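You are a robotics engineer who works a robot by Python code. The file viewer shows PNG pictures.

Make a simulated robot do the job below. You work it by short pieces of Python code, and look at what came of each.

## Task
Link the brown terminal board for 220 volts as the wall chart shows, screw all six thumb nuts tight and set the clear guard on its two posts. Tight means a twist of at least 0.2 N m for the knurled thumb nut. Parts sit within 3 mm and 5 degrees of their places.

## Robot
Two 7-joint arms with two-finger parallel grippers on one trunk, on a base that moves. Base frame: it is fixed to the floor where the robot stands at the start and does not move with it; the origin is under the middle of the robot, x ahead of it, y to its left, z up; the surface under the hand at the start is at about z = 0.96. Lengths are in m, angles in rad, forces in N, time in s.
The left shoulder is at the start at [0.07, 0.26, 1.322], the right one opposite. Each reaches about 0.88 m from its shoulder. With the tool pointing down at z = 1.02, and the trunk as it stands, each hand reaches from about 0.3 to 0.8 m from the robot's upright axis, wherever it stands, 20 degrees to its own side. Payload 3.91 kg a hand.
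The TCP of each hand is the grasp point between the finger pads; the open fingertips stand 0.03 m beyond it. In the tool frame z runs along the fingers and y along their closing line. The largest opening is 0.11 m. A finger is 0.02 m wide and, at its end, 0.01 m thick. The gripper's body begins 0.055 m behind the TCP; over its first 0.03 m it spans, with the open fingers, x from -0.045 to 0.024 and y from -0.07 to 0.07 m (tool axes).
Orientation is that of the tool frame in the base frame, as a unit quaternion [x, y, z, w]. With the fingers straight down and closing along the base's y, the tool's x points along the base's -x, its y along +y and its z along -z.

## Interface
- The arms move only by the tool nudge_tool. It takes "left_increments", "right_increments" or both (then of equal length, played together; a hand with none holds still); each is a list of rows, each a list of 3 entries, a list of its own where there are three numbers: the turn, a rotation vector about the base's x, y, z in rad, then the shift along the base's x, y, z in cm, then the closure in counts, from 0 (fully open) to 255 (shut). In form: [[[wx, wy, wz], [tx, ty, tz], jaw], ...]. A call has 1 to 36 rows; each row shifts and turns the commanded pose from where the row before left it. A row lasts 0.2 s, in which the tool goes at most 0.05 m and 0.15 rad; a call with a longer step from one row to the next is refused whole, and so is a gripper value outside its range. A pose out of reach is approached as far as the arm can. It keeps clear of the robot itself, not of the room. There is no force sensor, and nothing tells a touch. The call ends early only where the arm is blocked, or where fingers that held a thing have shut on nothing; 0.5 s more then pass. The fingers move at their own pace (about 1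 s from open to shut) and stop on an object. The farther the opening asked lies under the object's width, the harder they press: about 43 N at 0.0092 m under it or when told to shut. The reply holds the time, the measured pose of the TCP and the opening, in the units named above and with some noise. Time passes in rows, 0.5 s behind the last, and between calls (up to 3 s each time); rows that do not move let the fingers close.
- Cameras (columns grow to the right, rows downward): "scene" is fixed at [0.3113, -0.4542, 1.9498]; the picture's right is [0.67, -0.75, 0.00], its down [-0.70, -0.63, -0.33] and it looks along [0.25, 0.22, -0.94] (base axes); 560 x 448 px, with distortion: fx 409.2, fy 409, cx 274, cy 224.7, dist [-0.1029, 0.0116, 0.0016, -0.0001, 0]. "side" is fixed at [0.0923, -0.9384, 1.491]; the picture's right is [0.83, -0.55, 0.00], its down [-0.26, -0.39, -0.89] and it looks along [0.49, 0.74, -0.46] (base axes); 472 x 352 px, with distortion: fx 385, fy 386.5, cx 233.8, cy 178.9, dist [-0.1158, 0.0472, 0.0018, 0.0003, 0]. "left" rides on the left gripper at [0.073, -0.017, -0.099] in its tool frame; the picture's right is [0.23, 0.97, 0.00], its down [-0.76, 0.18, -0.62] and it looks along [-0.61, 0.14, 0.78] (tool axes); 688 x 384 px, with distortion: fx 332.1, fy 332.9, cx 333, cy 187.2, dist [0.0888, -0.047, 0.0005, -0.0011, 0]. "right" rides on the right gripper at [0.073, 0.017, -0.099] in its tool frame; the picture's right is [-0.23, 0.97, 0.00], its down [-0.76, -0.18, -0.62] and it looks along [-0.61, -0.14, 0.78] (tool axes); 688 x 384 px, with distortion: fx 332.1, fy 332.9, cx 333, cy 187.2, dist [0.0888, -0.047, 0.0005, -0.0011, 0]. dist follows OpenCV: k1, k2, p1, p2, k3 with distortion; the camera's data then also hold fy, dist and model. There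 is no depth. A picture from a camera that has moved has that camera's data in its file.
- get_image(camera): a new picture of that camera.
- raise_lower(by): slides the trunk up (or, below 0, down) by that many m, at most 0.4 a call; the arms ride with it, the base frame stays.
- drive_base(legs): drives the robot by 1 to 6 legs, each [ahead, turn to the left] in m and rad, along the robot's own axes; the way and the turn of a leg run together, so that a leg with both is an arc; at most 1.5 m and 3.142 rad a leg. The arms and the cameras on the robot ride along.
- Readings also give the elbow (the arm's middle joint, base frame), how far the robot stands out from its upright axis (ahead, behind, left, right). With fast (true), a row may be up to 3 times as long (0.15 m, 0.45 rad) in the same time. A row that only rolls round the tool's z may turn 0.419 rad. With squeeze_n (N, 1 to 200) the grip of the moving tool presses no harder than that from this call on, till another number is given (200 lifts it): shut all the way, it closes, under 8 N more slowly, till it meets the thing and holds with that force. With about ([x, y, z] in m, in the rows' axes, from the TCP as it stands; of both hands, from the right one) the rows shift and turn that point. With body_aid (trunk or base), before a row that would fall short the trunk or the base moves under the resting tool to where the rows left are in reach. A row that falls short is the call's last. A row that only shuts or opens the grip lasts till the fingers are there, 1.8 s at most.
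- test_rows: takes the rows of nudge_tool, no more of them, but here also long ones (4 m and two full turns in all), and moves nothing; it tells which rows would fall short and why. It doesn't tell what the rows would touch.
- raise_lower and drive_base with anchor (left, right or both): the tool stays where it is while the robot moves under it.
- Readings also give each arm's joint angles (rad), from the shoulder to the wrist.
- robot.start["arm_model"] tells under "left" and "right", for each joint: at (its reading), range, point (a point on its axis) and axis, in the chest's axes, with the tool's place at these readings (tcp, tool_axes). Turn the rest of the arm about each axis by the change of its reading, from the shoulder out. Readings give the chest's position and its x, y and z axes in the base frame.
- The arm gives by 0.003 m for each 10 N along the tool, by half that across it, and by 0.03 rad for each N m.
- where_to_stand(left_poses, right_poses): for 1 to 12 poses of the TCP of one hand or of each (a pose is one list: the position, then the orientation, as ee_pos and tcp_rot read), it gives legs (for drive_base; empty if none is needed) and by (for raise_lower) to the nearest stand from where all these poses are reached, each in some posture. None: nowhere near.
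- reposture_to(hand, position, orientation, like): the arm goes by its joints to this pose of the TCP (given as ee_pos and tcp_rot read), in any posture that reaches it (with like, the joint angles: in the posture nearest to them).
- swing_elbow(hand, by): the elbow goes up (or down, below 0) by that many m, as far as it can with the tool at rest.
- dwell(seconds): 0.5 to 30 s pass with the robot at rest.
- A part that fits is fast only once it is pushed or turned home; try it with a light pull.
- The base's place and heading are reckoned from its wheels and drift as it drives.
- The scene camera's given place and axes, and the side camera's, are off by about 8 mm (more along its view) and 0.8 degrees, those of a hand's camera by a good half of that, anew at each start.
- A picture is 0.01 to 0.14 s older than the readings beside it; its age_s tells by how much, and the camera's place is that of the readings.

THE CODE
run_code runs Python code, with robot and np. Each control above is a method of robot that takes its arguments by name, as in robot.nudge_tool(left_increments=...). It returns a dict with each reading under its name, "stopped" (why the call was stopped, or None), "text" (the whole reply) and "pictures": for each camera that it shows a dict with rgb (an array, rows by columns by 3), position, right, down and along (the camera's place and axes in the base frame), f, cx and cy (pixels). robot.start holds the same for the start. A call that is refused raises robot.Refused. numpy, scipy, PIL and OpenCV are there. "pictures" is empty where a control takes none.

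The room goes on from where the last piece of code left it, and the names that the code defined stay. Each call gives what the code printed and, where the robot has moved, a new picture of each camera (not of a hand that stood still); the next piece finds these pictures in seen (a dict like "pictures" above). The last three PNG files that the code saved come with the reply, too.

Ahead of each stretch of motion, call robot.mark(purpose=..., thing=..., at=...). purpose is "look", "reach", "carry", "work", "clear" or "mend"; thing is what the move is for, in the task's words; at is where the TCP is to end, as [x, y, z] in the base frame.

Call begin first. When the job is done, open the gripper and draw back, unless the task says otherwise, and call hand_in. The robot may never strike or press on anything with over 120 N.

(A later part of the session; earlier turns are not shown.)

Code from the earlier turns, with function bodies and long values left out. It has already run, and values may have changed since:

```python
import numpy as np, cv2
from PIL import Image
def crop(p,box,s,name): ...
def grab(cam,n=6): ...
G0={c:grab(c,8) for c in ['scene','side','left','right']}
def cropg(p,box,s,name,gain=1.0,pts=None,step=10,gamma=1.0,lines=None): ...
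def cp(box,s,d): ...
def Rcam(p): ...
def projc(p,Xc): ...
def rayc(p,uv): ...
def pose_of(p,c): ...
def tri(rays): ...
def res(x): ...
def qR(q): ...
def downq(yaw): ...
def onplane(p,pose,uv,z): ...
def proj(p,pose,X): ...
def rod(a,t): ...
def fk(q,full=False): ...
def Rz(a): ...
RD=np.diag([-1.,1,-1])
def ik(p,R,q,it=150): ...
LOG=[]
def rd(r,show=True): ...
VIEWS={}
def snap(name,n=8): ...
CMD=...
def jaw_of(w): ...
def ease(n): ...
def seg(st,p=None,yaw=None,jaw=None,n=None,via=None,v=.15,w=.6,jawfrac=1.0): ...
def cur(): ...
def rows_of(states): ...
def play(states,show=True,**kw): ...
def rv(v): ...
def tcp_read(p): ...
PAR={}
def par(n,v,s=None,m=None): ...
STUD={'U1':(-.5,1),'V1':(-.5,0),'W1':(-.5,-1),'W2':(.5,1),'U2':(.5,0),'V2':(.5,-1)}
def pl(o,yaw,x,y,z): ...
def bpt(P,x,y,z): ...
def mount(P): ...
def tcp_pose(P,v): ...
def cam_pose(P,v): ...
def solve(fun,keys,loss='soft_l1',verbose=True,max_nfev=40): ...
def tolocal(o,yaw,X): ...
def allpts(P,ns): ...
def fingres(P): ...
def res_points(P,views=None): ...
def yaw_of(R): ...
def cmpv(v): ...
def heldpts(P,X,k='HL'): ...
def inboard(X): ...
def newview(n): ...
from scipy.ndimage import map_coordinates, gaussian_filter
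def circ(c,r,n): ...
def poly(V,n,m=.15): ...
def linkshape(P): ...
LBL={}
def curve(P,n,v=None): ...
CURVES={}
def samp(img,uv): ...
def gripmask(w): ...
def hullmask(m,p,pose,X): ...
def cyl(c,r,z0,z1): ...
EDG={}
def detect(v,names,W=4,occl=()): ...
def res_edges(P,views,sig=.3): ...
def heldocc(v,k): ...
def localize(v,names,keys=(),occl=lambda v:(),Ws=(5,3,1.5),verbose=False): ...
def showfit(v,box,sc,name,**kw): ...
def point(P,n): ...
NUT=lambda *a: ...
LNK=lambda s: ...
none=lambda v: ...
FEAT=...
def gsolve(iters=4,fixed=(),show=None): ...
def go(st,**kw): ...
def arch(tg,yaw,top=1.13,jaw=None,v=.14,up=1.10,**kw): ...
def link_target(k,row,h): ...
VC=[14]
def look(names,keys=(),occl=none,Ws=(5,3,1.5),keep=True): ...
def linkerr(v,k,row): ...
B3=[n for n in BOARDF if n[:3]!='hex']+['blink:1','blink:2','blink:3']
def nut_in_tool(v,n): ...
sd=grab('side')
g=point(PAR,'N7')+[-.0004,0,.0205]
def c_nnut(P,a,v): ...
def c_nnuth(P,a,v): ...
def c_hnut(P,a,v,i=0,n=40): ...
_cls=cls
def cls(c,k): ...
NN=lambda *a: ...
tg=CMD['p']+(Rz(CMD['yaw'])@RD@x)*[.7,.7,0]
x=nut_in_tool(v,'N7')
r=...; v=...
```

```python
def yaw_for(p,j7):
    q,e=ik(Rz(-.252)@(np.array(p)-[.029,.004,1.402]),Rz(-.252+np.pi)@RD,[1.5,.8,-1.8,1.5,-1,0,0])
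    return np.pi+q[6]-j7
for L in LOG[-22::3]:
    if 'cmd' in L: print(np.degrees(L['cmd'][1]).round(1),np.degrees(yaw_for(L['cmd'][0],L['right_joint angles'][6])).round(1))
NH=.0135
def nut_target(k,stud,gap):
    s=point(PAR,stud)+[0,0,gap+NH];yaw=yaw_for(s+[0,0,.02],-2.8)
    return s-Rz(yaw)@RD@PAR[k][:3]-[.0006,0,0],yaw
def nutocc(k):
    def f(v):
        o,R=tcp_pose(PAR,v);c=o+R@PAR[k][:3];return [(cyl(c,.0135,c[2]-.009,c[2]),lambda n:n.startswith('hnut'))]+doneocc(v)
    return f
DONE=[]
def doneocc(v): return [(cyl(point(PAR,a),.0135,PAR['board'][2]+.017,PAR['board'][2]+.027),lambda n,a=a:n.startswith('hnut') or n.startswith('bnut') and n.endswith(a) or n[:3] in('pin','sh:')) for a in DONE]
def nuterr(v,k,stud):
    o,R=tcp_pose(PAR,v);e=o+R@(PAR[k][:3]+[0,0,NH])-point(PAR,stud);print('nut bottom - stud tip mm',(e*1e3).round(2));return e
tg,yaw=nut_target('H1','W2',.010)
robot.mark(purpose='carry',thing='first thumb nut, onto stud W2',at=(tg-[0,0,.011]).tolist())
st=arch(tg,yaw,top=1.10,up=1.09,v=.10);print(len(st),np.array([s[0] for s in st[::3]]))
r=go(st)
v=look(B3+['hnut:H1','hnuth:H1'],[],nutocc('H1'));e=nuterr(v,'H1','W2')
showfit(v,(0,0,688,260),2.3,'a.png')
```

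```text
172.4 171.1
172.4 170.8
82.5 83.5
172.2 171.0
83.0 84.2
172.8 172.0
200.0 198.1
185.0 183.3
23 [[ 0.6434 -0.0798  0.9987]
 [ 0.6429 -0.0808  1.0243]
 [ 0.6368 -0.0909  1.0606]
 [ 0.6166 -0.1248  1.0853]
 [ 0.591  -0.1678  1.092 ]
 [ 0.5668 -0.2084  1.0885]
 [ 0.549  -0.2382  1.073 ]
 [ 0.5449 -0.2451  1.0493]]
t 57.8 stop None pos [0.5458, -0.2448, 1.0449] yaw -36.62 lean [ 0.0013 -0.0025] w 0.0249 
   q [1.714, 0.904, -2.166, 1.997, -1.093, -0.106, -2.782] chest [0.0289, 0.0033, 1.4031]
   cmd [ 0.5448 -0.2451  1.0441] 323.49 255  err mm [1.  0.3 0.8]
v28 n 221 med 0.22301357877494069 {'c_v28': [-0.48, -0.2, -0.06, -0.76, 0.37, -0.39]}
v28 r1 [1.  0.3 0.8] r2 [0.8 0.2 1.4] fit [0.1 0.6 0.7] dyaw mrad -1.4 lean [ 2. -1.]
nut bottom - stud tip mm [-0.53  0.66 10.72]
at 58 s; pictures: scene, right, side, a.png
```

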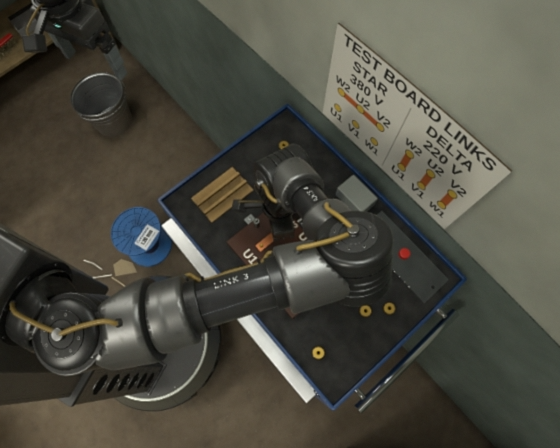

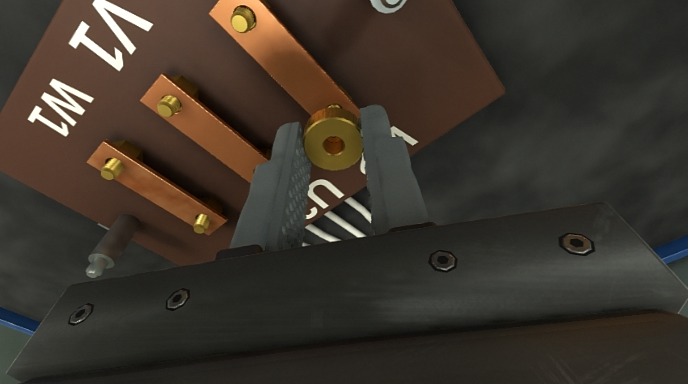

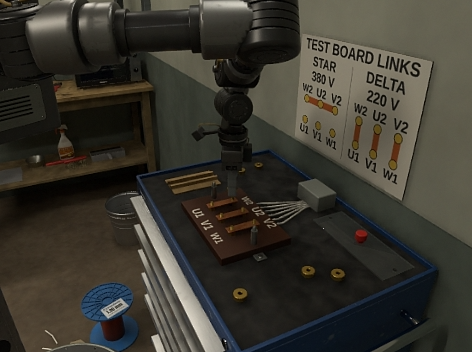

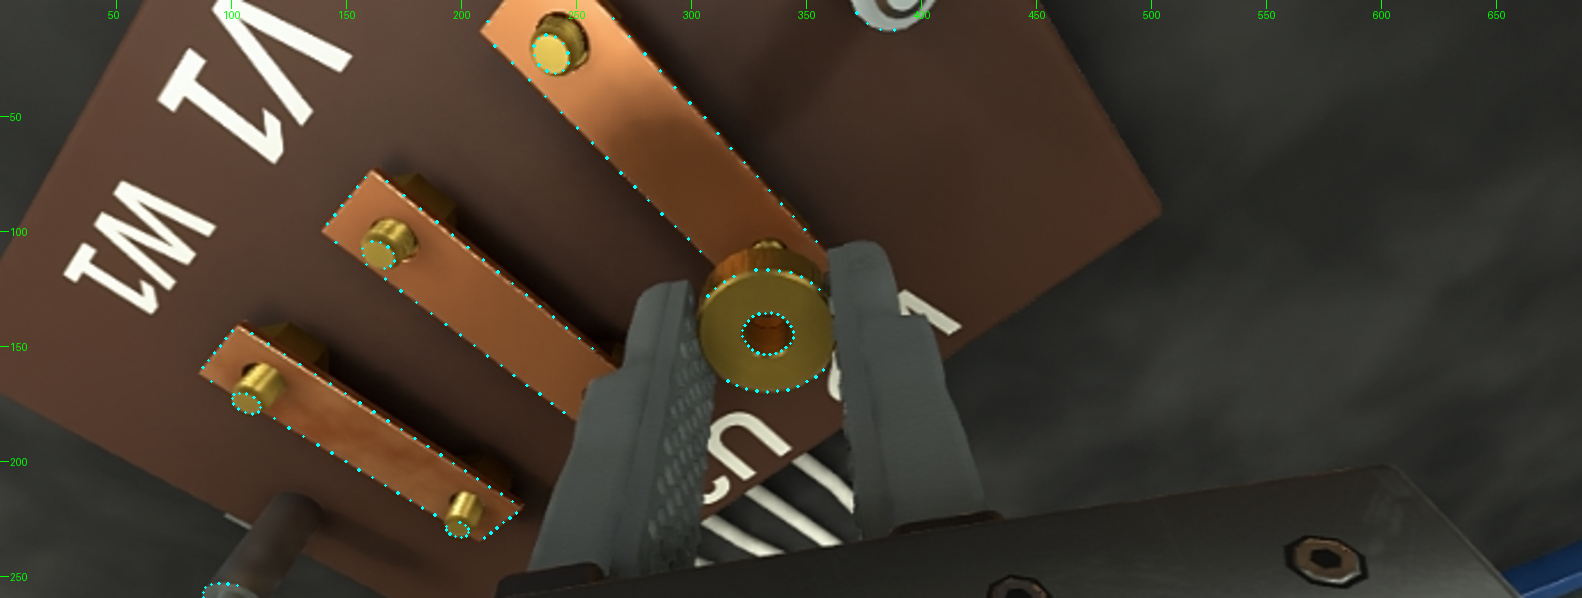

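```python
def ortho(v,x0,x1,y0,y1,res=.0002,z=0):
    xs=np.arange(x0,x1,res);ys=np.arange(y0,y1,res);X,Y=np.meshgrid(xs,ys);b=PAR['board']
    W=np.c_[X.ravel(),Y.ravel(),0*X.ravel()+z]@Rz(b[3]).T+b[:3]
    u=proj(VIEWS[v],cam_pose(PAR,v),W).reshape(len(ys),len(xs),2).astype(np.float32)
    return cv2.remap(VIEWS[v]['rgbf'].astype(np.float32),u[...,0],u[...,1],cv2.INTER_CUBIC),xs,ys
def mklabel(a,v):
    sx,sy=STUD[a];x0,x1=sorted([np.sign(sx)*.048,np.sign(sx)*.0825])
    im,xs,ys=ortho(v,x0,x1,sy*.056-.025,sy*.056+.025)
    g=gaussian_filter(im[...,1],1);th=(np.percentile(g,20)+np.percentile(g,95))/2
    cs,_=cv2.findContours((g>th).astype(np.uint8),cv2.RETR_LIST,cv2.CHAIN_APPROX_NONE);X=[];N=[]
    for c in cs:
        c=c[:,0].astype(float)
        if len(c)<120: continue
        cs_=gaussian_filter(c,(2,0),mode='wrap')
        for i in range(0,len(c),14):
            t1=cs_[(i+6)%len(c)]-cs_[i];t0=cs_[i]-cs_[i-6]
            if t1@t0/np.linalg.norm(t1)/np.linalg.norm(t0)<.95: continue
            t=t0+t1;t/=np.linalg.norm(t);n=np.array([t[1],-t[0]]);q=cs_[i]
            if min(q)<4 or q[0]>len(xs)-5 or q[1]>len(ys)-5: continue
            f=lambda s:map_coordinates(g,[[q[1]+s*n[1]],[q[0]+s*n[0]]],order=1)[0]
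            if f(3)>f(-3): n=-n
            q=q+.5*n;X.append([xs[0]+q[0]*.0002,ys[0]+q[1]*.0002,0]);N.append([n[0],n[1],0])
    LBL[a]=(np.array(X),np.array(N));par('lb'+a,[0,0],[.001,.001]);print(a,len(X))
    for vv in EDG: EDG[vv].pop('lbl:'+a,None)
    return im
ims=[mklabel(a,v) for a,v in [('U1','v9'),('V1','v20'),('W1','v14'),('W2','v1'),('U2','v1'),('V2','v1')]]
Image.fromarray(np.clip(np.hstack([i[:250,:172] for i in ims]),0,255).astype(np.uint8)).save('a.png')
LB_=['lbl:'+a for a in STUD]
for v in ['v23','v24']: FEAT.pop(v,None);EDG.pop(v,None)
for v,(ns,oc) in list(FEAT.items()):
    if any(n[:3]=='pin' for n in ns) and 'lbl:U1' not in ns: FEAT[v]=(ns+LB_,oc)
B3=B3+LB_
for W in(1.5,1.2):
    for v,(ns,oc) in FEAT.items(): detect(v,ns,W,oc(v))
    gsolve(3,show=['mount','board','pitch','zn','hlink','hstud','hhex','BL1','BL2','BL3','H1','rn2','c_v28','post','fing']+['lb'+a for a in STUD] if W==1.2 else None)
cmpv('v28');e=nuterr('v28','H1','W2')
sd=grab('side');cropg(sd,(195,160,275,220),16,'c.png',gain=2.5)
```

```text
U1 49
V1 46
W1 54
W2 47
U2 50
V2 44
mean abs 0.3827595435641189 7796
mean abs 0.3773482291624124 7799
mount [ 0.53 -6.64 -2.49  0.64  1.37 -1.31] +- [0.37 0.67 0.82 0.13 0.3  0.4 ]
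board [ 509.49 -296.63  978.24 -135.51] +- [0.19 0.16 0.46 1.02]
pitch [56.12] +- [0.04]
hstud [21.56] +- [0.04]
hhex [10.02] +- [0.05]
post [107.26  44.12  34.07] +- [0.07 0.05 0.05]
zn [972.67] +- [0.46]
fing [0.24 0.55 0.39] +- [0.13 0.14 0.52]
BL1 [ -0.7  -55.67  -0.9 ] +- [0.04 0.04 0.69]
hlink [12.74] +- [0.05]
BL2 [ 0.33 -0.6  -0.96] +- [0.05 0.02 0.9 ]
BL3 [ 0.1  56.32  0.08] +- [0.06 0.05 1.32]
rn2 [13.06  4.41] +- [0.04 0.02]
H1 [ 0.79  0.01 20.64] +- [0.28 0.12 0.2 ]
lbU1 [ 0.28 -0.2 ] +- [0.07 0.05]
lbV1 [0.29 0.06] +- [0.06 0.02]
lbW1 [0.19 0.02] +- [0.06 0.04]
lbW2 [-0.16  0.01] +- [0.05 0.05]
lbU2 [-0.22 -0.05] +- [0.05 0.05]
lbV2 [-0.13 -0.04] +- [0.13 0.1 ]
c_v28 [-0.04 -0.2  -0.37 -0.72  0.31 -0.28] +- [0.77 0.68 0.45 0.26 0.24 0.18]
v28 r1 [1.  0.3 0.8] r2 [0.8 0.2 1.4] fit [0.2 0.6 0.8] dyaw mrad -1.7 lean [ 2.  -1.5]
nut bottom - stud tip mm [-0.57  0.78 10.99]
at 58 s; pictures: a.png, c.png
```

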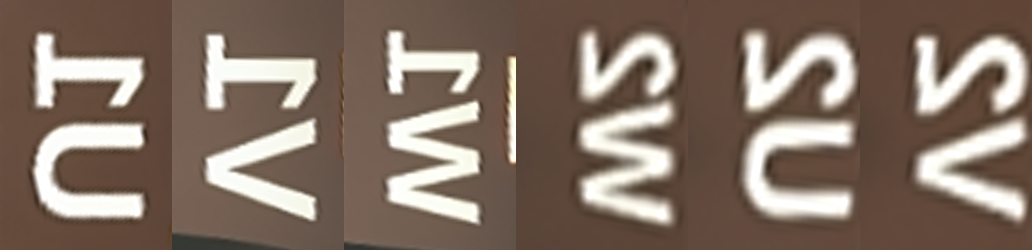

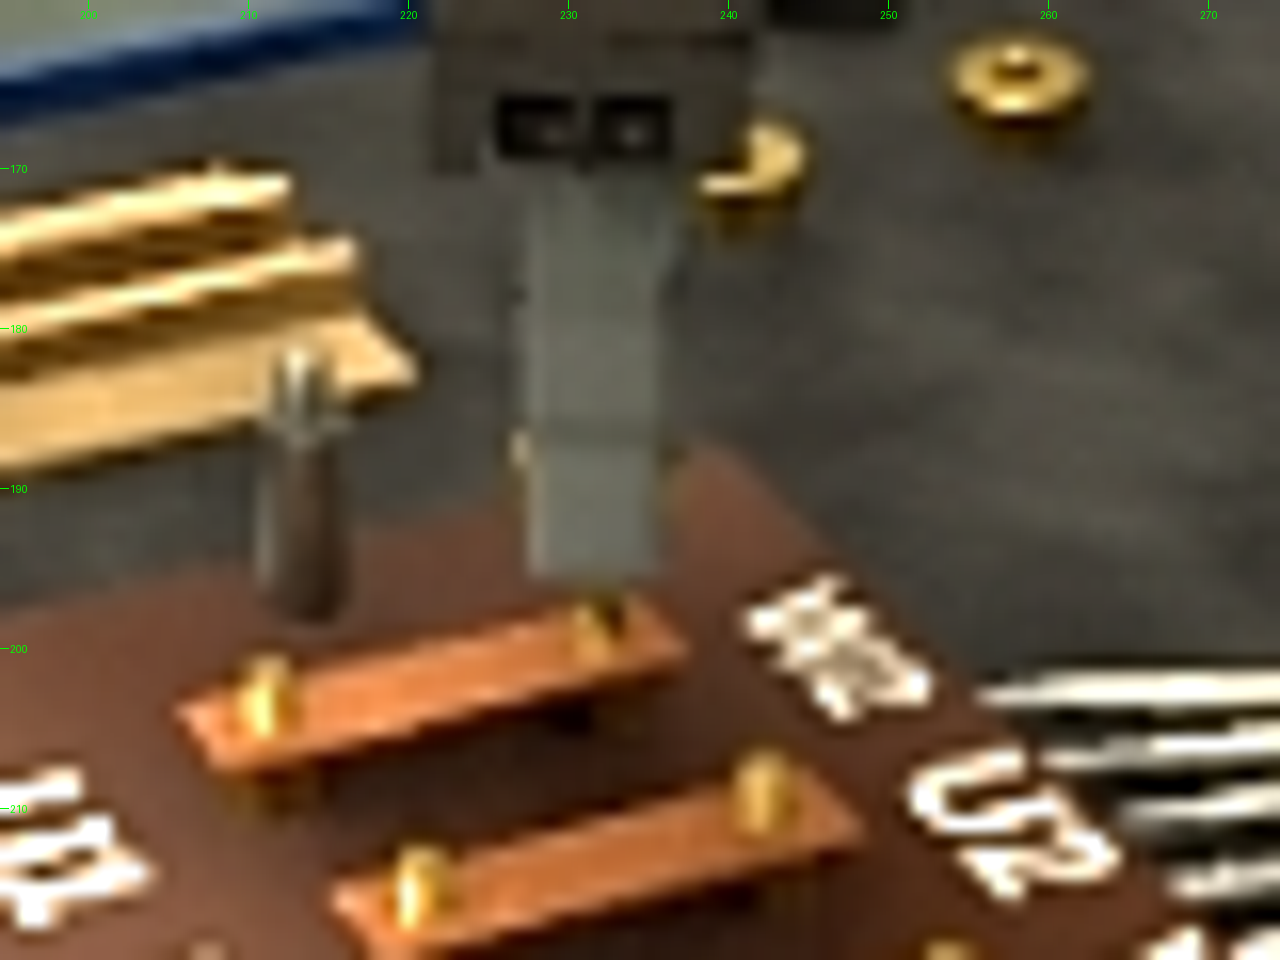

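```python
tg=CMD['p']+[.0002,-.0003,.0018-e[2]]
r=play(seg(cur(),tg,n=3))
v=look(B3+['hnut:H1','hnuth:H1'],[],nutocc('H1'));e=nuterr(v,'H1','W2')
if np.hypot(*e[:2])<.0009:
    tg=CMD['p']+[-.5*e[0],-.5*e[1],-.004-e[2]]
    r=play(seg(cur(),tg,n=3))
    v=look(B3,[],nutocc('H1'));e=nuterr(v,'H1','W2')
showfit(v,(180,40,480,220),4,'a.png')
```

```text
t 58.7 stop None pos [0.5455, -0.2469, 1.0352] yaw -36.83 lean [ 0.0032 -0.0032] w 0.0249 
   q [1.691, 0.902, -2.168, 1.979, -1.077, -0.12, -2.796] chest [0.0289, 0.0034, 1.4031]
   cmd [ 0.545  -0.2454  1.0349] 323.49 255  err mm [ 0.5 -1.5  0.3]
v29 n 337 med 0.15074804708410003 {'c_v29': [-0.59, -1.47, 1.54, 0.04, 0.22, 0.23]}
v29 r1 [ 0.5 -1.5  0.3] r2 [0.7 0.5 0.3] fit [ 0.6 -0.3  0.5] dyaw mrad -3.6 lean [ 1.7 -1.3]
nut bottom - stud tip mm [ 0.1  -0.36  1.5 ]
t 59.6 stop None pos [0.5453, -0.2452, 1.0318] yaw -36.72 lean [ 0.0032 -0.0032] w 0.0249 
   q [1.681, 0.901, -2.169, 1.97, -1.068, -0.126, -2.803] chest [0.0284, 0.0038, 1.4031]
   cmd [ 0.545  -0.2453  1.0294] 323.49 255  err mm [0.3 0.1 2.4]
v30 n 294 med 0.16012419346513948 {'c_v30': [0.06, -1.7, 0.02, -0.54, -0.65, 0.72]}
v30 r1 [0.3 0.1 2.4] r2 [2.  1.1 0.6] fit [ 0.6 -0.1  2.2] dyaw mrad -2.9 lean [ 1.5 -2.5]
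nut bottom - stud tip mm [ 0.04  0.04 -2.3 ]
at 60 s; pictures: scene, right, side, a.png
```

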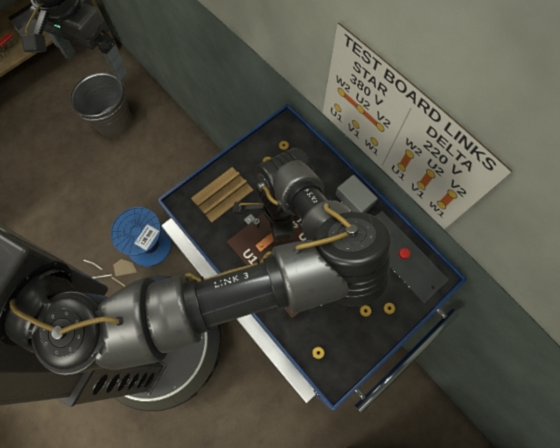

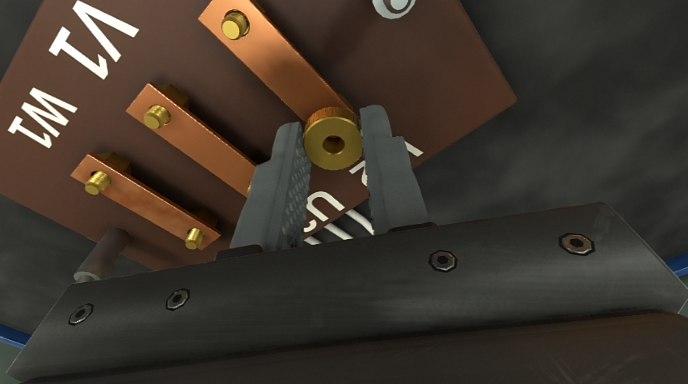

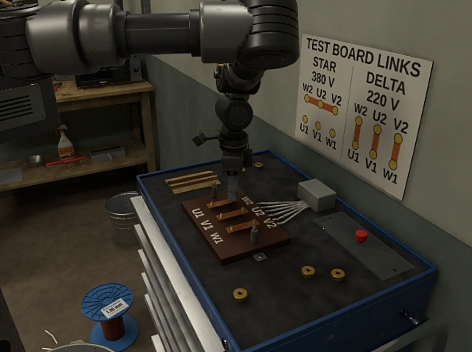

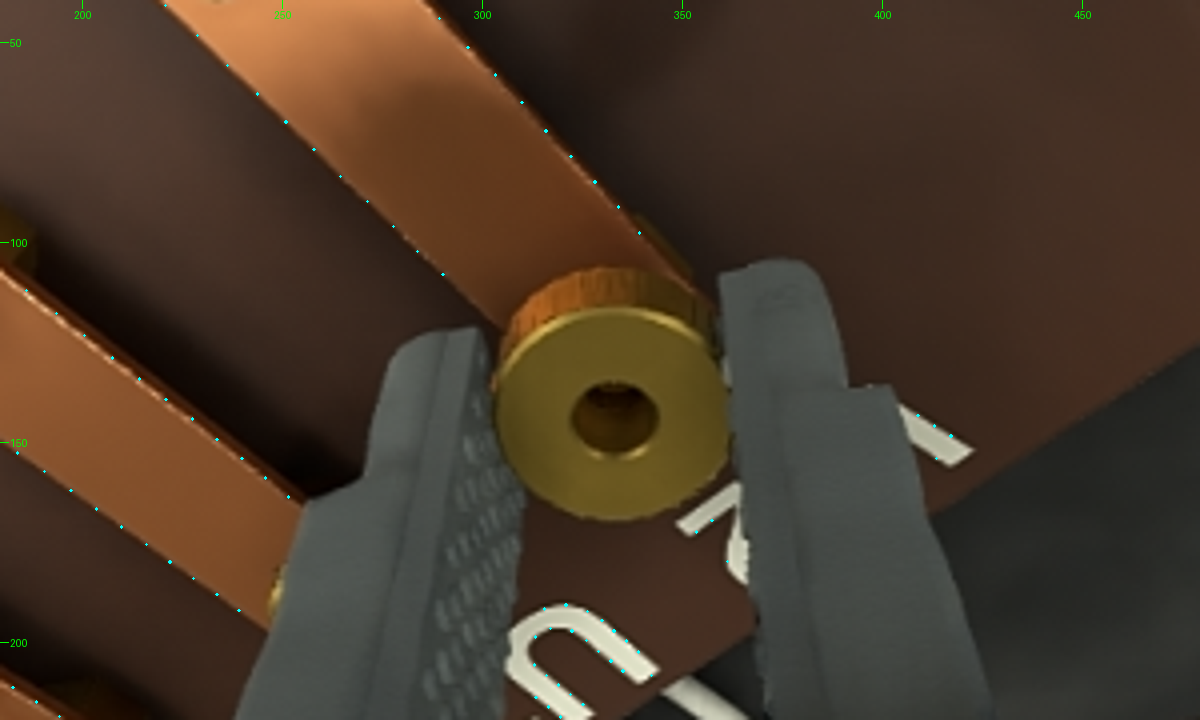

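```python
PITCH=.00125
def turn_states(ang,k=None,dz=None,rate=.36,jaw=None,shift=(0,0,0)):
    p0,y0,j0=cur();h=np.zeros(3) if k is None else (PAR[k][:3] if isinstance(k,str) else np.array(k))*[1,1,0]
    c=p0+Rz(y0)@RD@h;dz=PITCH*ang/(2*np.pi) if dz is None else dz
    n=int(np.ceil(abs(ang)/rate))+(1 if abs(ang)>2*rate else 0);w=np.ones(n)
    if n>3: w[0]=w[-1]=.5
    s=np.cumsum(w)/w.sum()
    return [(c-Rz(y0+ang*t)@RD@h+[0,0,dz*t]+np.array(shift)*t,y0+ang*t,j0 if jaw is None else jaw) for t in s]
robot.mark(purpose='work',thing='screw the first thumb nut down on W2',at=(CMD['p']-[0,0,.005]).tolist())
st=turn_states(-2.8,'H1',rate=.25)
try: r=play(st)
except robot.Refused as ex:
    print(ex);r=play(turn_states(-2.8,'H1',rate=.149))
v=look(B3+['hnut:H1','hnuth:H1'],[],nutocc('H1'));e=nuterr(v,'H1','W2')
showfit(v,(100,0,600,240),3,'a.png')
```

```text
t 62.5 stop None pos [0.5438, -0.2446, 1.0303] yaw 162.98 lean [-0.0059  0.0009] w 0.0249 
   q [1.56, 0.939, -1.97, 1.977, -1.196, -0.169, -0.014] chest [0.0293, 0.0032, 1.4006]
   cmd [ 0.5436 -0.2445  1.0289] 163.07 255  err mm [ 0.2 -0.1  1.4]
v31 n 264 med 0.12233306032008291 {'c_v31': [-0.08, 1.12, 1.4, 0.2, 0.02, 0.23]}
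v31 r1 [ 0.2 -0.1  1.4] r2 [-0.1 -0.1  2.6] fit [ 0.3 -0.1  2.2] dyaw mrad 0.7 lean [-5.3  1.2]
nut bottom - stud tip mm [-0.07 -0.06 -2.85]
at 62 s; pictures: scene, right, side, a.png
```

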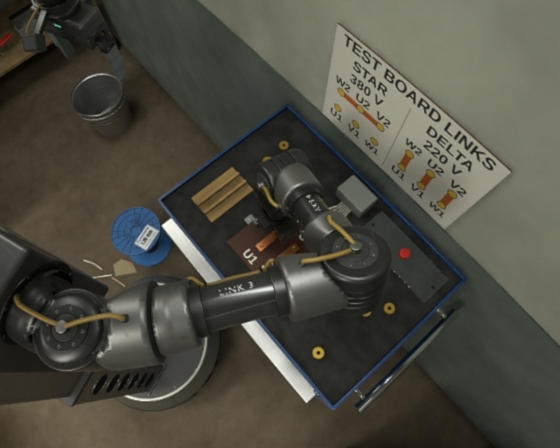

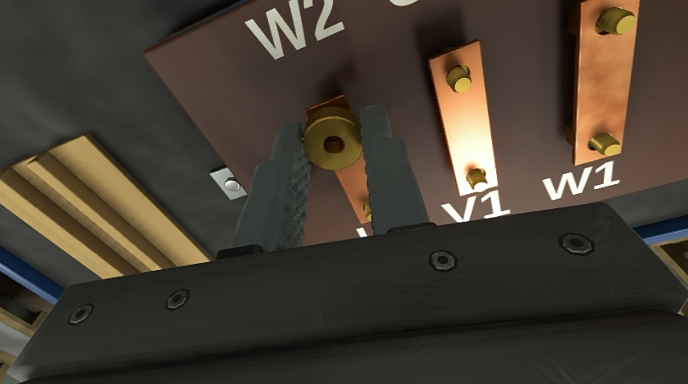

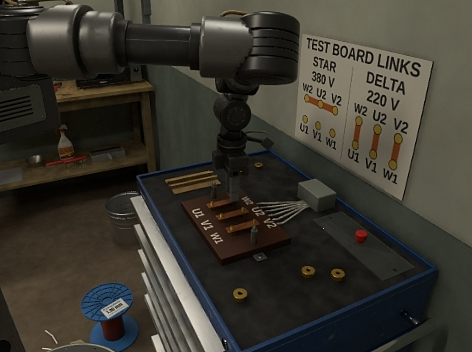

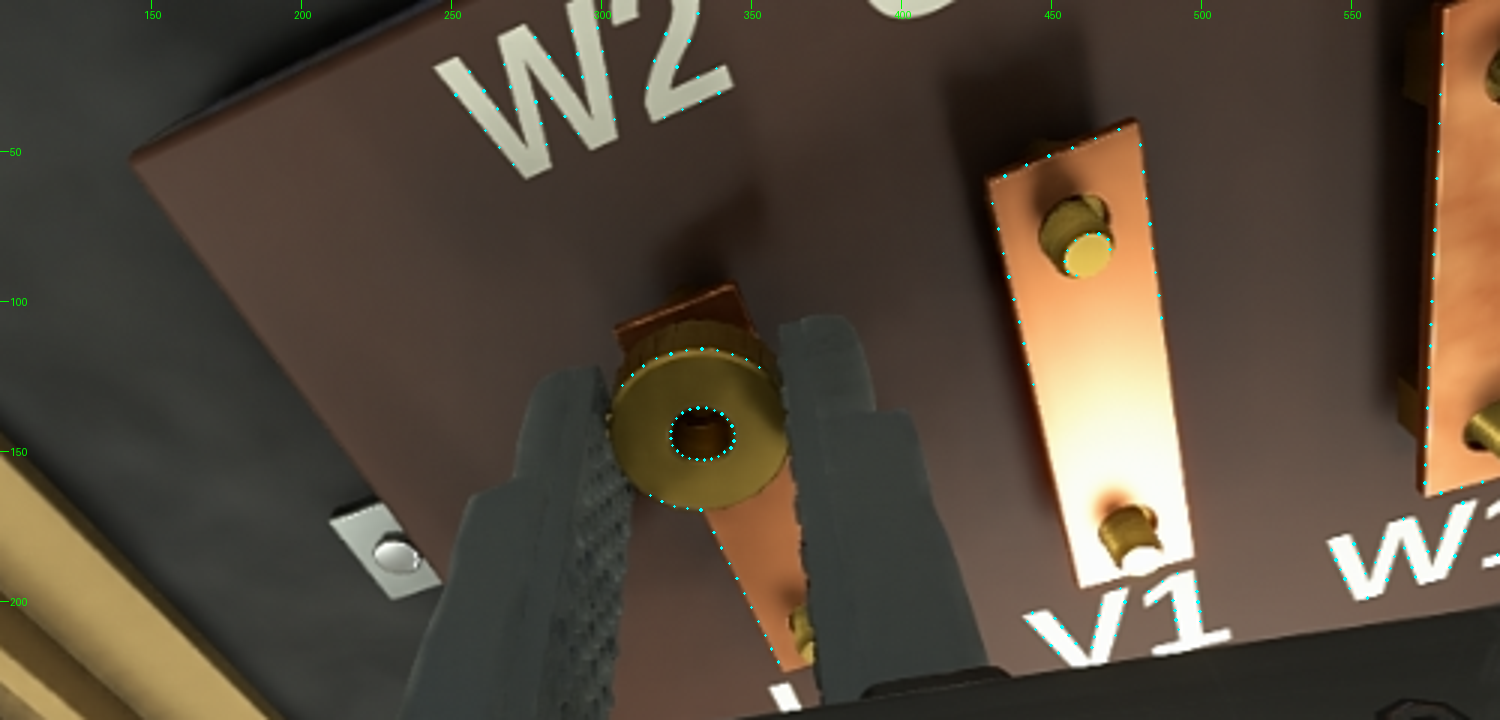

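```python
r=go(turn_states(-2.8,'H1',rate=.36,shift=(0,0,.001)))
v=look(B3+['hnut:H1','hnuth:H1'],[],nutocc('H1'));e=nuterr(v,'H1','W2')
showfit(v,(100,0,600,240),2.5,'a.png')
print([l for l in r['text'].split('\n') if 'allow' in l])
```

```text
t 64.6 stop None pos [0.5442, -0.2431, 1.0302] yaw 2.18 lean [0.002 0.   ] w 0.0249 
   q [1.456, 0.956, -1.805, 1.957, -1.29, -0.183, 2.766] chest [0.0303, 0.0028, 1.3999]
   cmd [ 0.5451 -0.2447  1.0293] 2.64 255  err mm [-0.9  1.6  0.9]
v32 n 286 med 0.2490813569113636 {'c_v32': [0.03, -2.4, -0.21, 0.63, -1.01, 0.06]}
v32 r1 [-0.9  1.6  0.9] r2 [0.8 0.3 1.3] fit [ 0.6 -0.   1.2] dyaw mrad -6.4 lean [-0.2  0.3]
nut bottom - stud tip mm [ 0.03  0.02 -3.46]
["right joints allow a turn about the tool's z of: [0.175, -5.76]"]
at 65 s; pictures: scene, right, side, a.png
```

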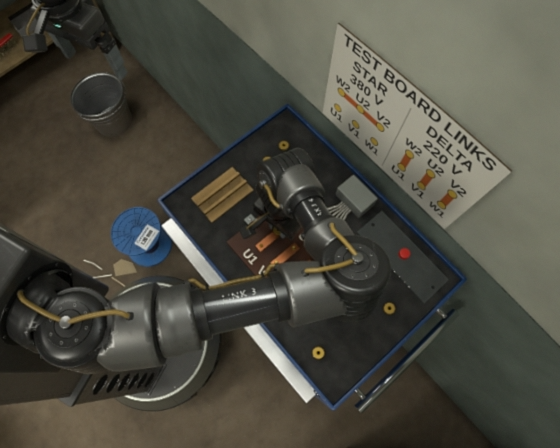

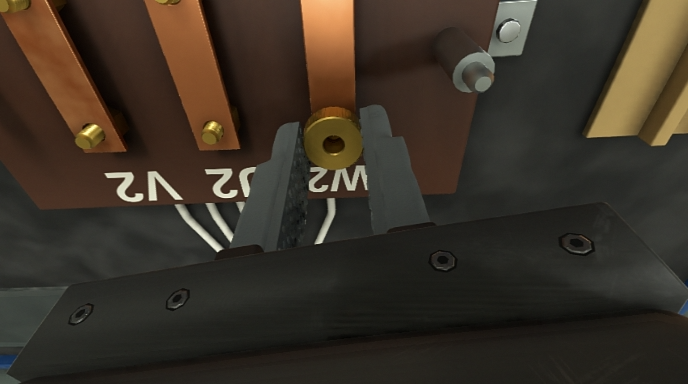

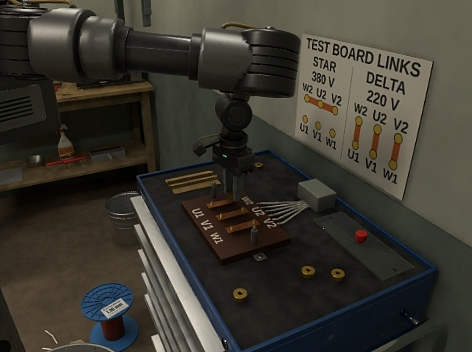

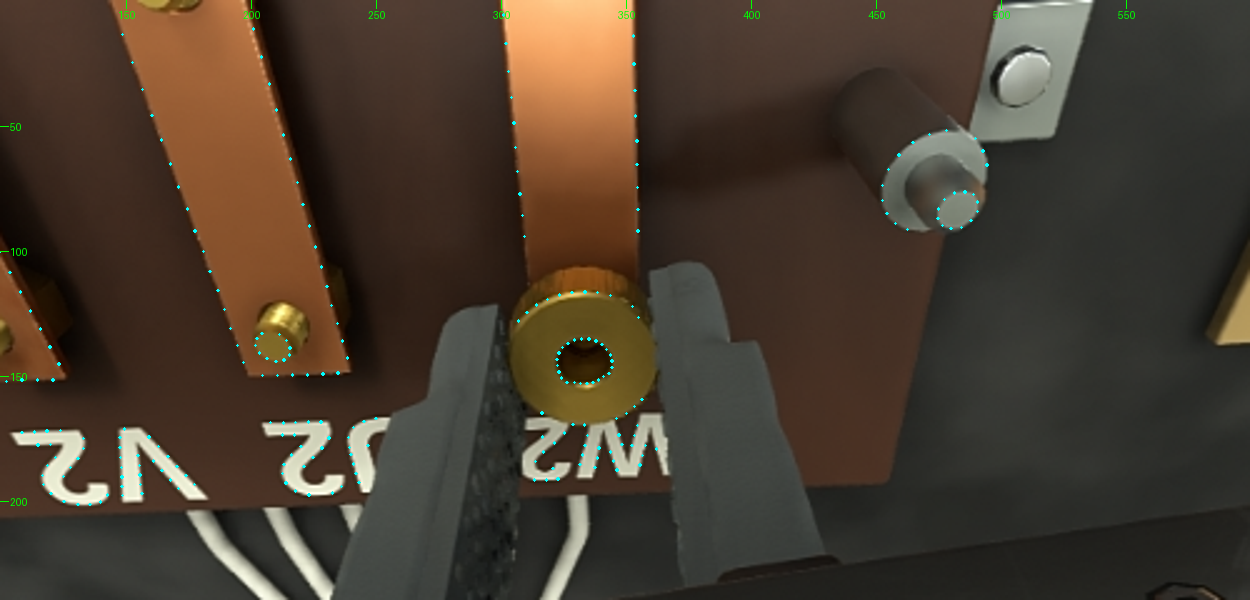

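```python
def c_bnut(P,a,v,i=0,n=40):
    k,s=a.split('@');X,N=circ(np.r_[point(P,s)[:2],P['board'][2]+P[k][0]],P['rn2'][i],n);return X,N*(1-2*i)
CURVES.update(bnut=c_bnut,bnuth=lambda P,a,v:c_bnut(P,a,v,1,24))
HT={};TURN={};BIAS=np.array([.0005,-.0001,0])
def looknut(stud,h0,tag=''):
    VC[0]+=1;v='v%d'%VC[0];newview(v);par('hb',h0)
    oc=lambda v:[(cyl(point(PAR,stud),.0135,PAR['board'][2]+PAR['hb'][0]-.009,PAR['board'][2]+PAR['hb'][0]),lambda n:n.startswith('bnut'))]+doneocc(v)
    for W in(5,2.5,1.3):
        detect(v,B3+['bnut:hb@'+stud,'bnuth:hb@'+stud],W,oc(v))
        s,_=solve(lambda P:res_edges(P,[v],.3*max(1,W/1.5)),['c_'+v,'hb'],loss='cauchy',verbose=False)
    EDN[v]=EDG[v];EDG[v]={n:e for n,e in EDG[v].items() if 'bnut' not in n}
    h=PAR.pop('hb')[0];o,R=tcp_pose(PAR,v);x=R.T@(np.r_[point(PAR,stud)[:2],PAR['board'][2]+h]-o)
    dy=(yaw_of(R)-CMD['yaw']+np.pi)%(2*np.pi)-np.pi;q=LOG[-1]['right_joint angles']
    print(f"{v} {tag} turn {TURN[stud]:.2f} h {h*1e3:.2f} inTool {(x*1e3).round(1)} err {((o-CMD['p'])*1e3).round(1)} lag {dy*1e3:.1f} lean {(-R[:2,2]*1e3).round(0)} w {LOG[-1]['right_width']} q135,7 {q[0]} {q[2]} {q[4]} {q[6]} n {len(s.fun)} med {np.median(np.abs(s.fun))*.3:.2f}")
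    HT[stud]=h;return dict(v=v,h=h,x=x,lag=dy,err=o-CMD['p'])
EDN={}
def regrip(stud,ang=5.6,sq=25):
    tg=np.r_[point(PAR,stud)[:2],PAR['board'][2]+HT[stud]+.021]-BIAS;jo=jaw_of(.034)
    st=[(CMD['p'],CMD['yaw'],jo)]+turn_states(ang,dz=0,rate=.40,jaw=jo,shift=tg-CMD['p']);st.append((st[-1][0],st[-1][1],255))
    r=go(st,show=False,squeeze_n=sq);assert not r['stopped']
    return looknut(stud,HT[stud],'grip')
def stroke(stud,ang,x=None,rate=.40):
    r=go(turn_states(-ang,x,rate=rate),show=False);TURN[stud]+=ang;assert not r['stopped']
    return looknut(stud,HT[stud]-ang*PITCH/2/np.pi,'turn')
HT['W2']=PAR['hstud'][0]+NH+e[2];TURN['W2']=5.6
m=regrip('W2');m=stroke('W2',5.6)
cropg(VIEWS[m['v']],(200,60,460,220),4,'a.png',pts=np.vstack([e[1] for e in EDN[m['v']].values()]),step=50)
print(LOG[-1]['t'])
```

```text
v33 grip turn 5.60 h 31.24 inTool [-1.   0.  22.6] err [-0.4  0.5  1.2] lag -0.0 lean [-3. -1.] w 0.0249 q135,7 1.686 -2.169 -1.072 -2.793 n 343 med 0.17
v34 turn turn 11.20 h 30.04 inTool [-0.8 -0.  22.6] err [-0.4 -0.1  1.1] lag -8.3 lean [-1.  1.] w 0.0244 q135,7 1.466 -1.819 -1.285 2.773 n 288 med 0.19
73.0
at 73 s; pictures: scene, side, a.png
```

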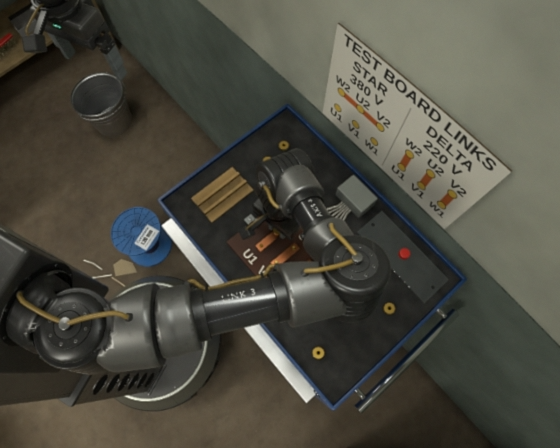

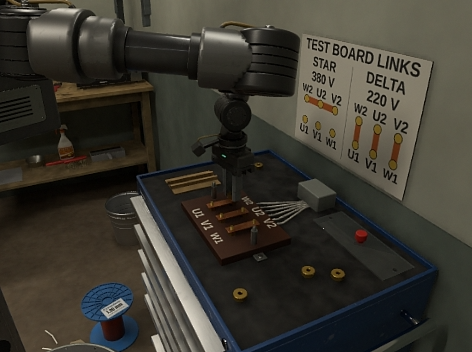

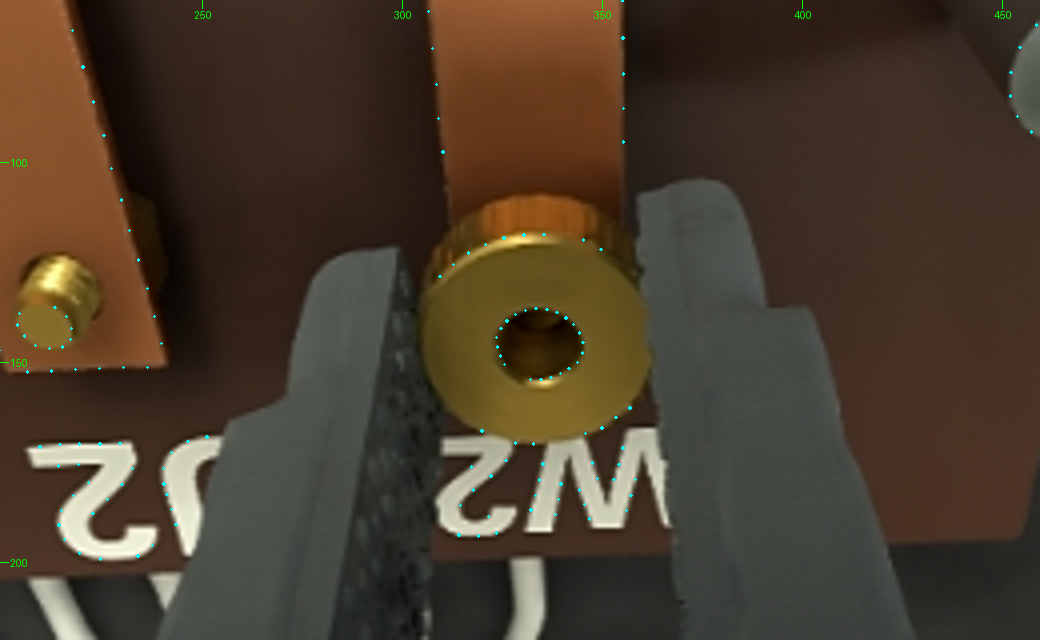

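```python
BIAS=np.array([.0001,.0001,.0007])
for i in range(2):
    m=regrip('W2');m=stroke('W2',5.6,m['x'])
    if m['lag']>.004: break
print(LOG[-1]['t'])
```

```text
v35 grip turn 11.20 h 30.19 inTool [-0.9 -0.  21.1] err [-0.7  0.7  0.9] lag 1.7 lean [-3.  0.] w 0.0244 q135,7 1.689 -2.187 -1.056 -2.793 n 340 med 0.15
v36 turn turn 16.80 h 28.96 inTool [-0.9 -0.  21.1] err [-0.7  0.6  0.9] lag -0.5 lean [-3. -0.] w 0.0244 q135,7 1.44 -1.794 -1.29 2.758 n 291 med 0.21
v37 grip turn 16.80 h 29.09 inTool [-1.2 -0.  20.6] err [-0.8  0.8  0.5] lag -2.9 lean [ 1. -3.] w 0.0253 q135,7 1.672 -2.162 -1.068 -2.798 n 353 med 0.16
v38 turn turn 22.40 h 27.88 inTool [-1.2  0.  20.7] err [-1.   0.8  0.5] lag -3.6 lean [-4.  1.] w 0.0248 q135,7 1.435 -1.792 -1.29 2.759 n 292 med 0.19
88.9
at 89 s; pictures: scene, right, side
```

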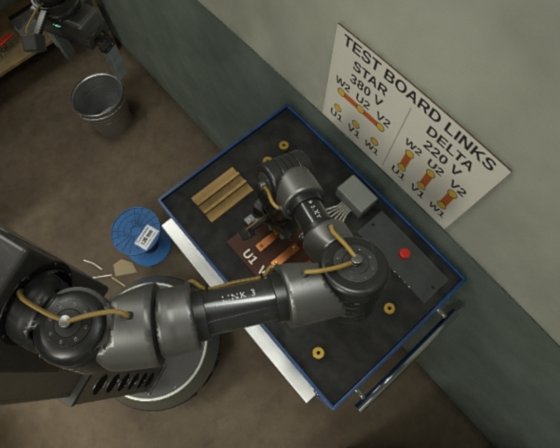

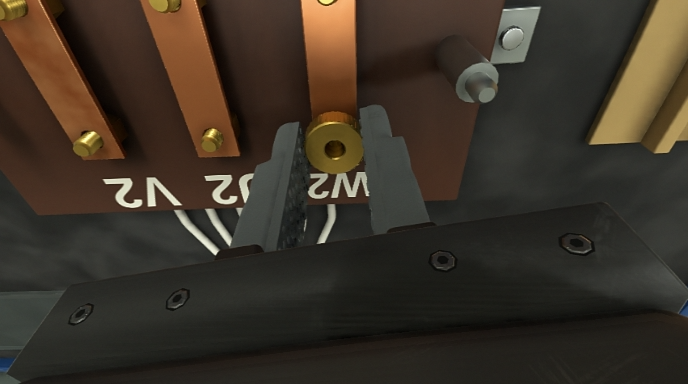

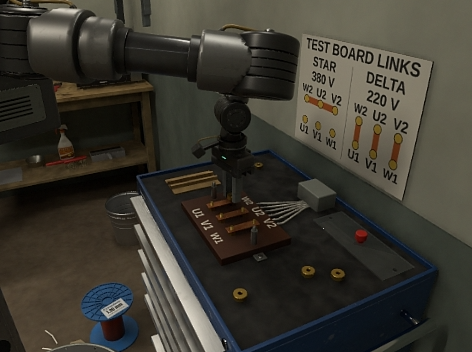

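```python
BIAS=np.array([-.0006,.0006,.0007])
m=regrip('W2')
for a in [3.2,.8,.8,.8]:
    m=stroke('W2',a,m['x'],rate=.3)
    if m['lag']>.008: break
cropg(VIEWS[m['v']],(200,60,460,220),4,'a.png',step=50)
```

```text
v39 grip turn 22.40 h 27.89 inTool [ 0.7 -0.  21.1] err [-0.1  0.2  0.8] lag 3.2 lean [-4.  0.] w 0.0249 q135,7 1.677 -2.183 -1.052 -2.805 n 346 med 0.15
v40 turn turn 25.60 h 27.29 inTool [ 1.2 -0.1 21.1] err [-0.6  0.5  0.8] lag 4.6 lean [-3. -1.] w 0.0245 q135,7 1.552 -1.97 -1.187 0.372 n 271 med 0.15
v41 turn turn 26.40 h 27.17 inTool [-0.6 -0.1 20.7] err [-0.4 -1.2  0.5] lag 2.3 lean [-2.  2.] w 0.025 q135,7 1.497 -1.887 -1.237 1.161 n 221 med 0.20
v42 turn turn 27.20 h 27.24 inTool [-0.3 -0.  20.4] err [-0.2 -1.   0.4] lag 5.9 lean [1. 4.] w 0.0246 q135,7 1.48 -1.862 -1.253 1.958 n 227 med 0.20
v43 turn turn 28.00 h 27.26 inTool [-0.5  0.  19.8] err [-0.5 -1.2  0. ] lag 3.5 lean [-7.  0.] w 0.0248 q135,7 1.424 -1.78 -1.293 2.751 n 292 med 0.21
at 100 s; pictures: scene, side, a.png
```

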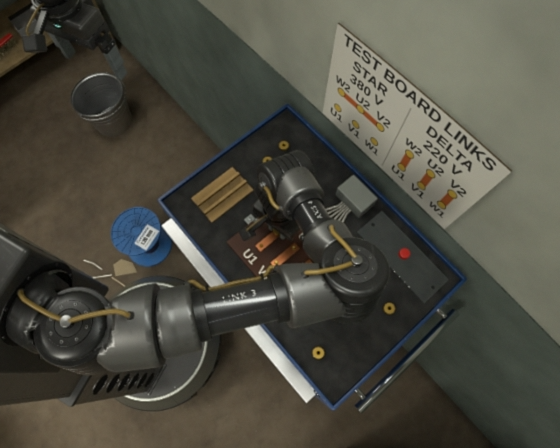

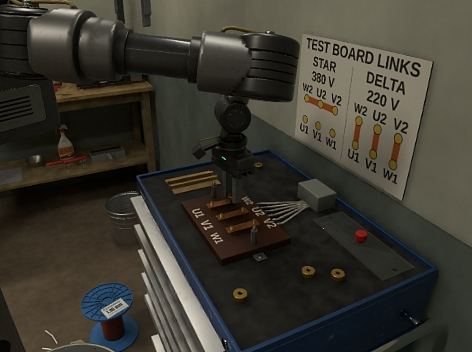

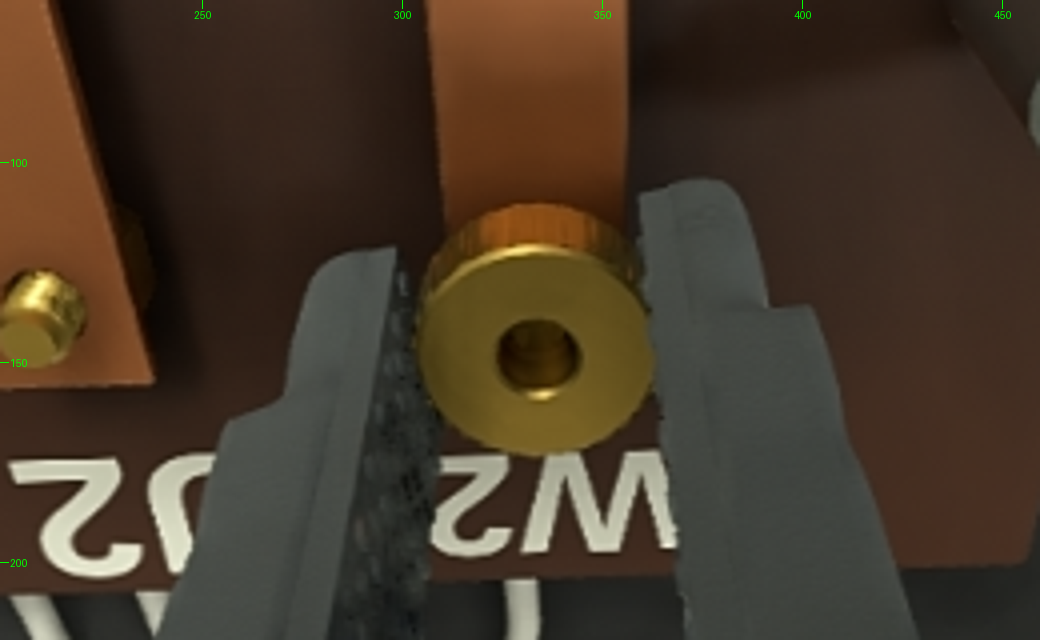

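```python
r=play([(CMD['p'],CMD['yaw'],255)],squeeze_n=200,show=False)
ms=[looknut('W2',HT['W2'],'sq')]
for a in [.07,.07]:
    ms.append(stroke('W2',a,None))
def knurl(v,x,zs=np.linspace(.002,.006,9),r=.013):
    t=np.radians(np.linspace(-50,75,500));X=np.array([[x[0]+r*np.cos(a),x[1]+r*np.sin(a),x[2]+z] for z in zs for a in t])
    u=proj(G0['right'],mount(PAR),X).reshape(len(zs),-1,2).astype(np.float32)
    return cv2.remap(VIEWS[v]['rgbf'].astype(np.float32),u[...,0],u[...,1],cv2.INTER_CUBIC)
def kimg(ms):
    out=[]
    for m in ms:
        k=knurl(m['v'],m['x'])[...,0];k=k/gaussian_filter(k,(0,25))
        out.append(np.repeat(np.clip(128+(k-1)*900,0,255),4,0));out.append(np.zeros((3,500)))
    Image.fromarray(np.vstack(out).astype(np.uint8)).resize((1000,78*len(ms))).save('a.png')
kimg([m]+ms)
```

```text
v44 sq turn 28.00 h 27.30 inTool [-0.6  0.  19.8] err [-0.6 -1.2  0. ] lag 1.3 lean [-7. -1.] w 0.0245 q135,7 1.45 -1.817 -1.272 2.756 n 293 med 0.20
v45 turn turn 28.07 h 27.30 inTool [-0.3 -0.  19.8] err [-0.2 -1.1  0. ] lag 7.9 lean [-5. -0.] w 0.0244 q135,7 1.445 -1.81 -1.278 2.82 n 296 med 0.20
v46 turn turn 28.14 h 27.26 inTool [-0.1 -0.  19.8] err [-0.  -1.1 -0. ] lag 3.7 lean [-5.  0.] w 0.0243 q135,7 1.442 -1.803 -1.281 2.892 n 300 med 0.19
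at 102 s; pictures: scene, right, side, a.png
```

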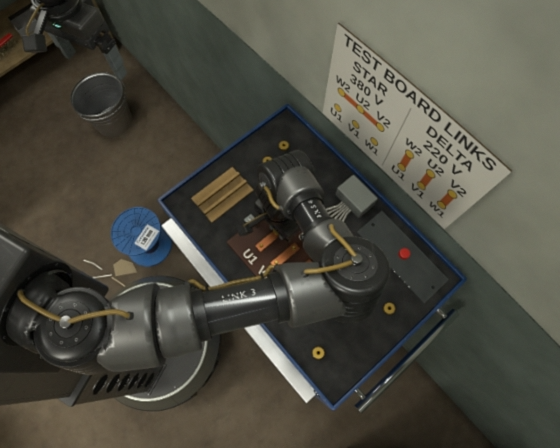

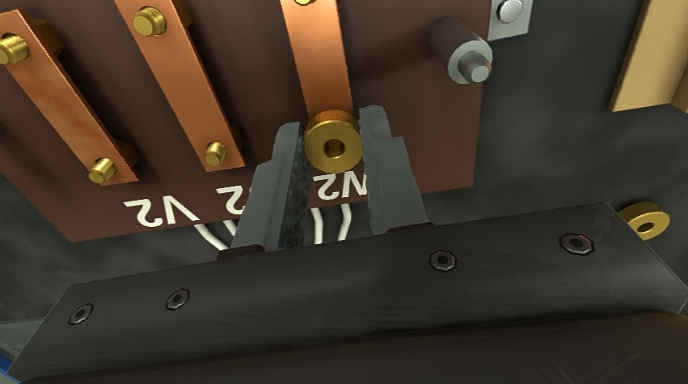

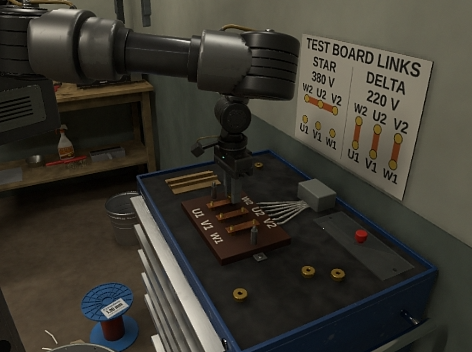

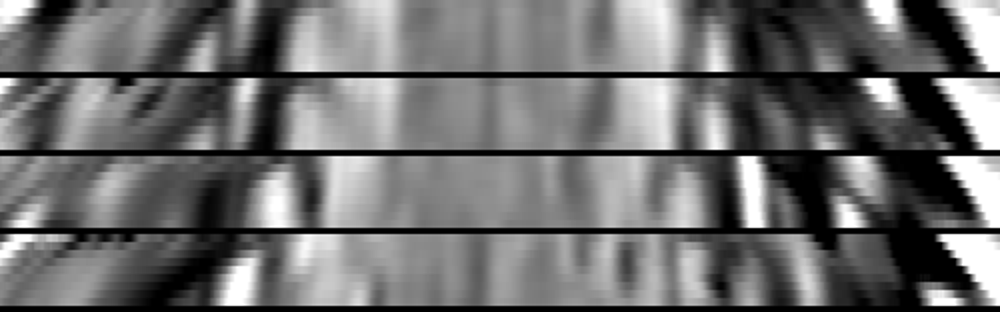

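```python
def polar(v,stud,h,world=True):
    o,R=tcp_pose(PAR,v);c=np.r_[point(PAR,stud)[:2],PAR['board'][2]+h];t=np.radians(np.arange(0,360,.25))+(0 if world else yaw_of(R))
    prof=[(r,0) for r in np.linspace(.011,.013,14)]+[(.013,-z) for z in np.linspace(0,.007,20)]
    X=np.array([c+np.c_[r*np.cos(t),r*np.sin(t),0*t+z] for r,z in prof])
    u=proj(VIEWS[v],cam_pose(PAR,v),X.reshape(-1,3)).reshape(len(prof),-1,2).astype(np.float32)
    return cv2.remap(VIEWS[v]['rgbf'].astype(np.float32),u[...,0],u[...,1],cv2.INTER_CUBIC)
out=[]
for v in ['v44','v45','v46']:
    out+= [np.repeat(np.clip(polar(v,'W2',.0273)*1.5,0,255),3,0),np.zeros((4,1440,3))]
Image.fromarray(np.vstack(out).astype(np.uint8)).save('a.png')
Image.fromarray(np.hstack([np.array(cropg(VIEWS[v],(298,104,368,178),8,None,step=0,gain=1.5)) for v in ['v44','v45','v46']])).save('b.png')
```

```text
at 102 s; pictures: a.png, b.png
```

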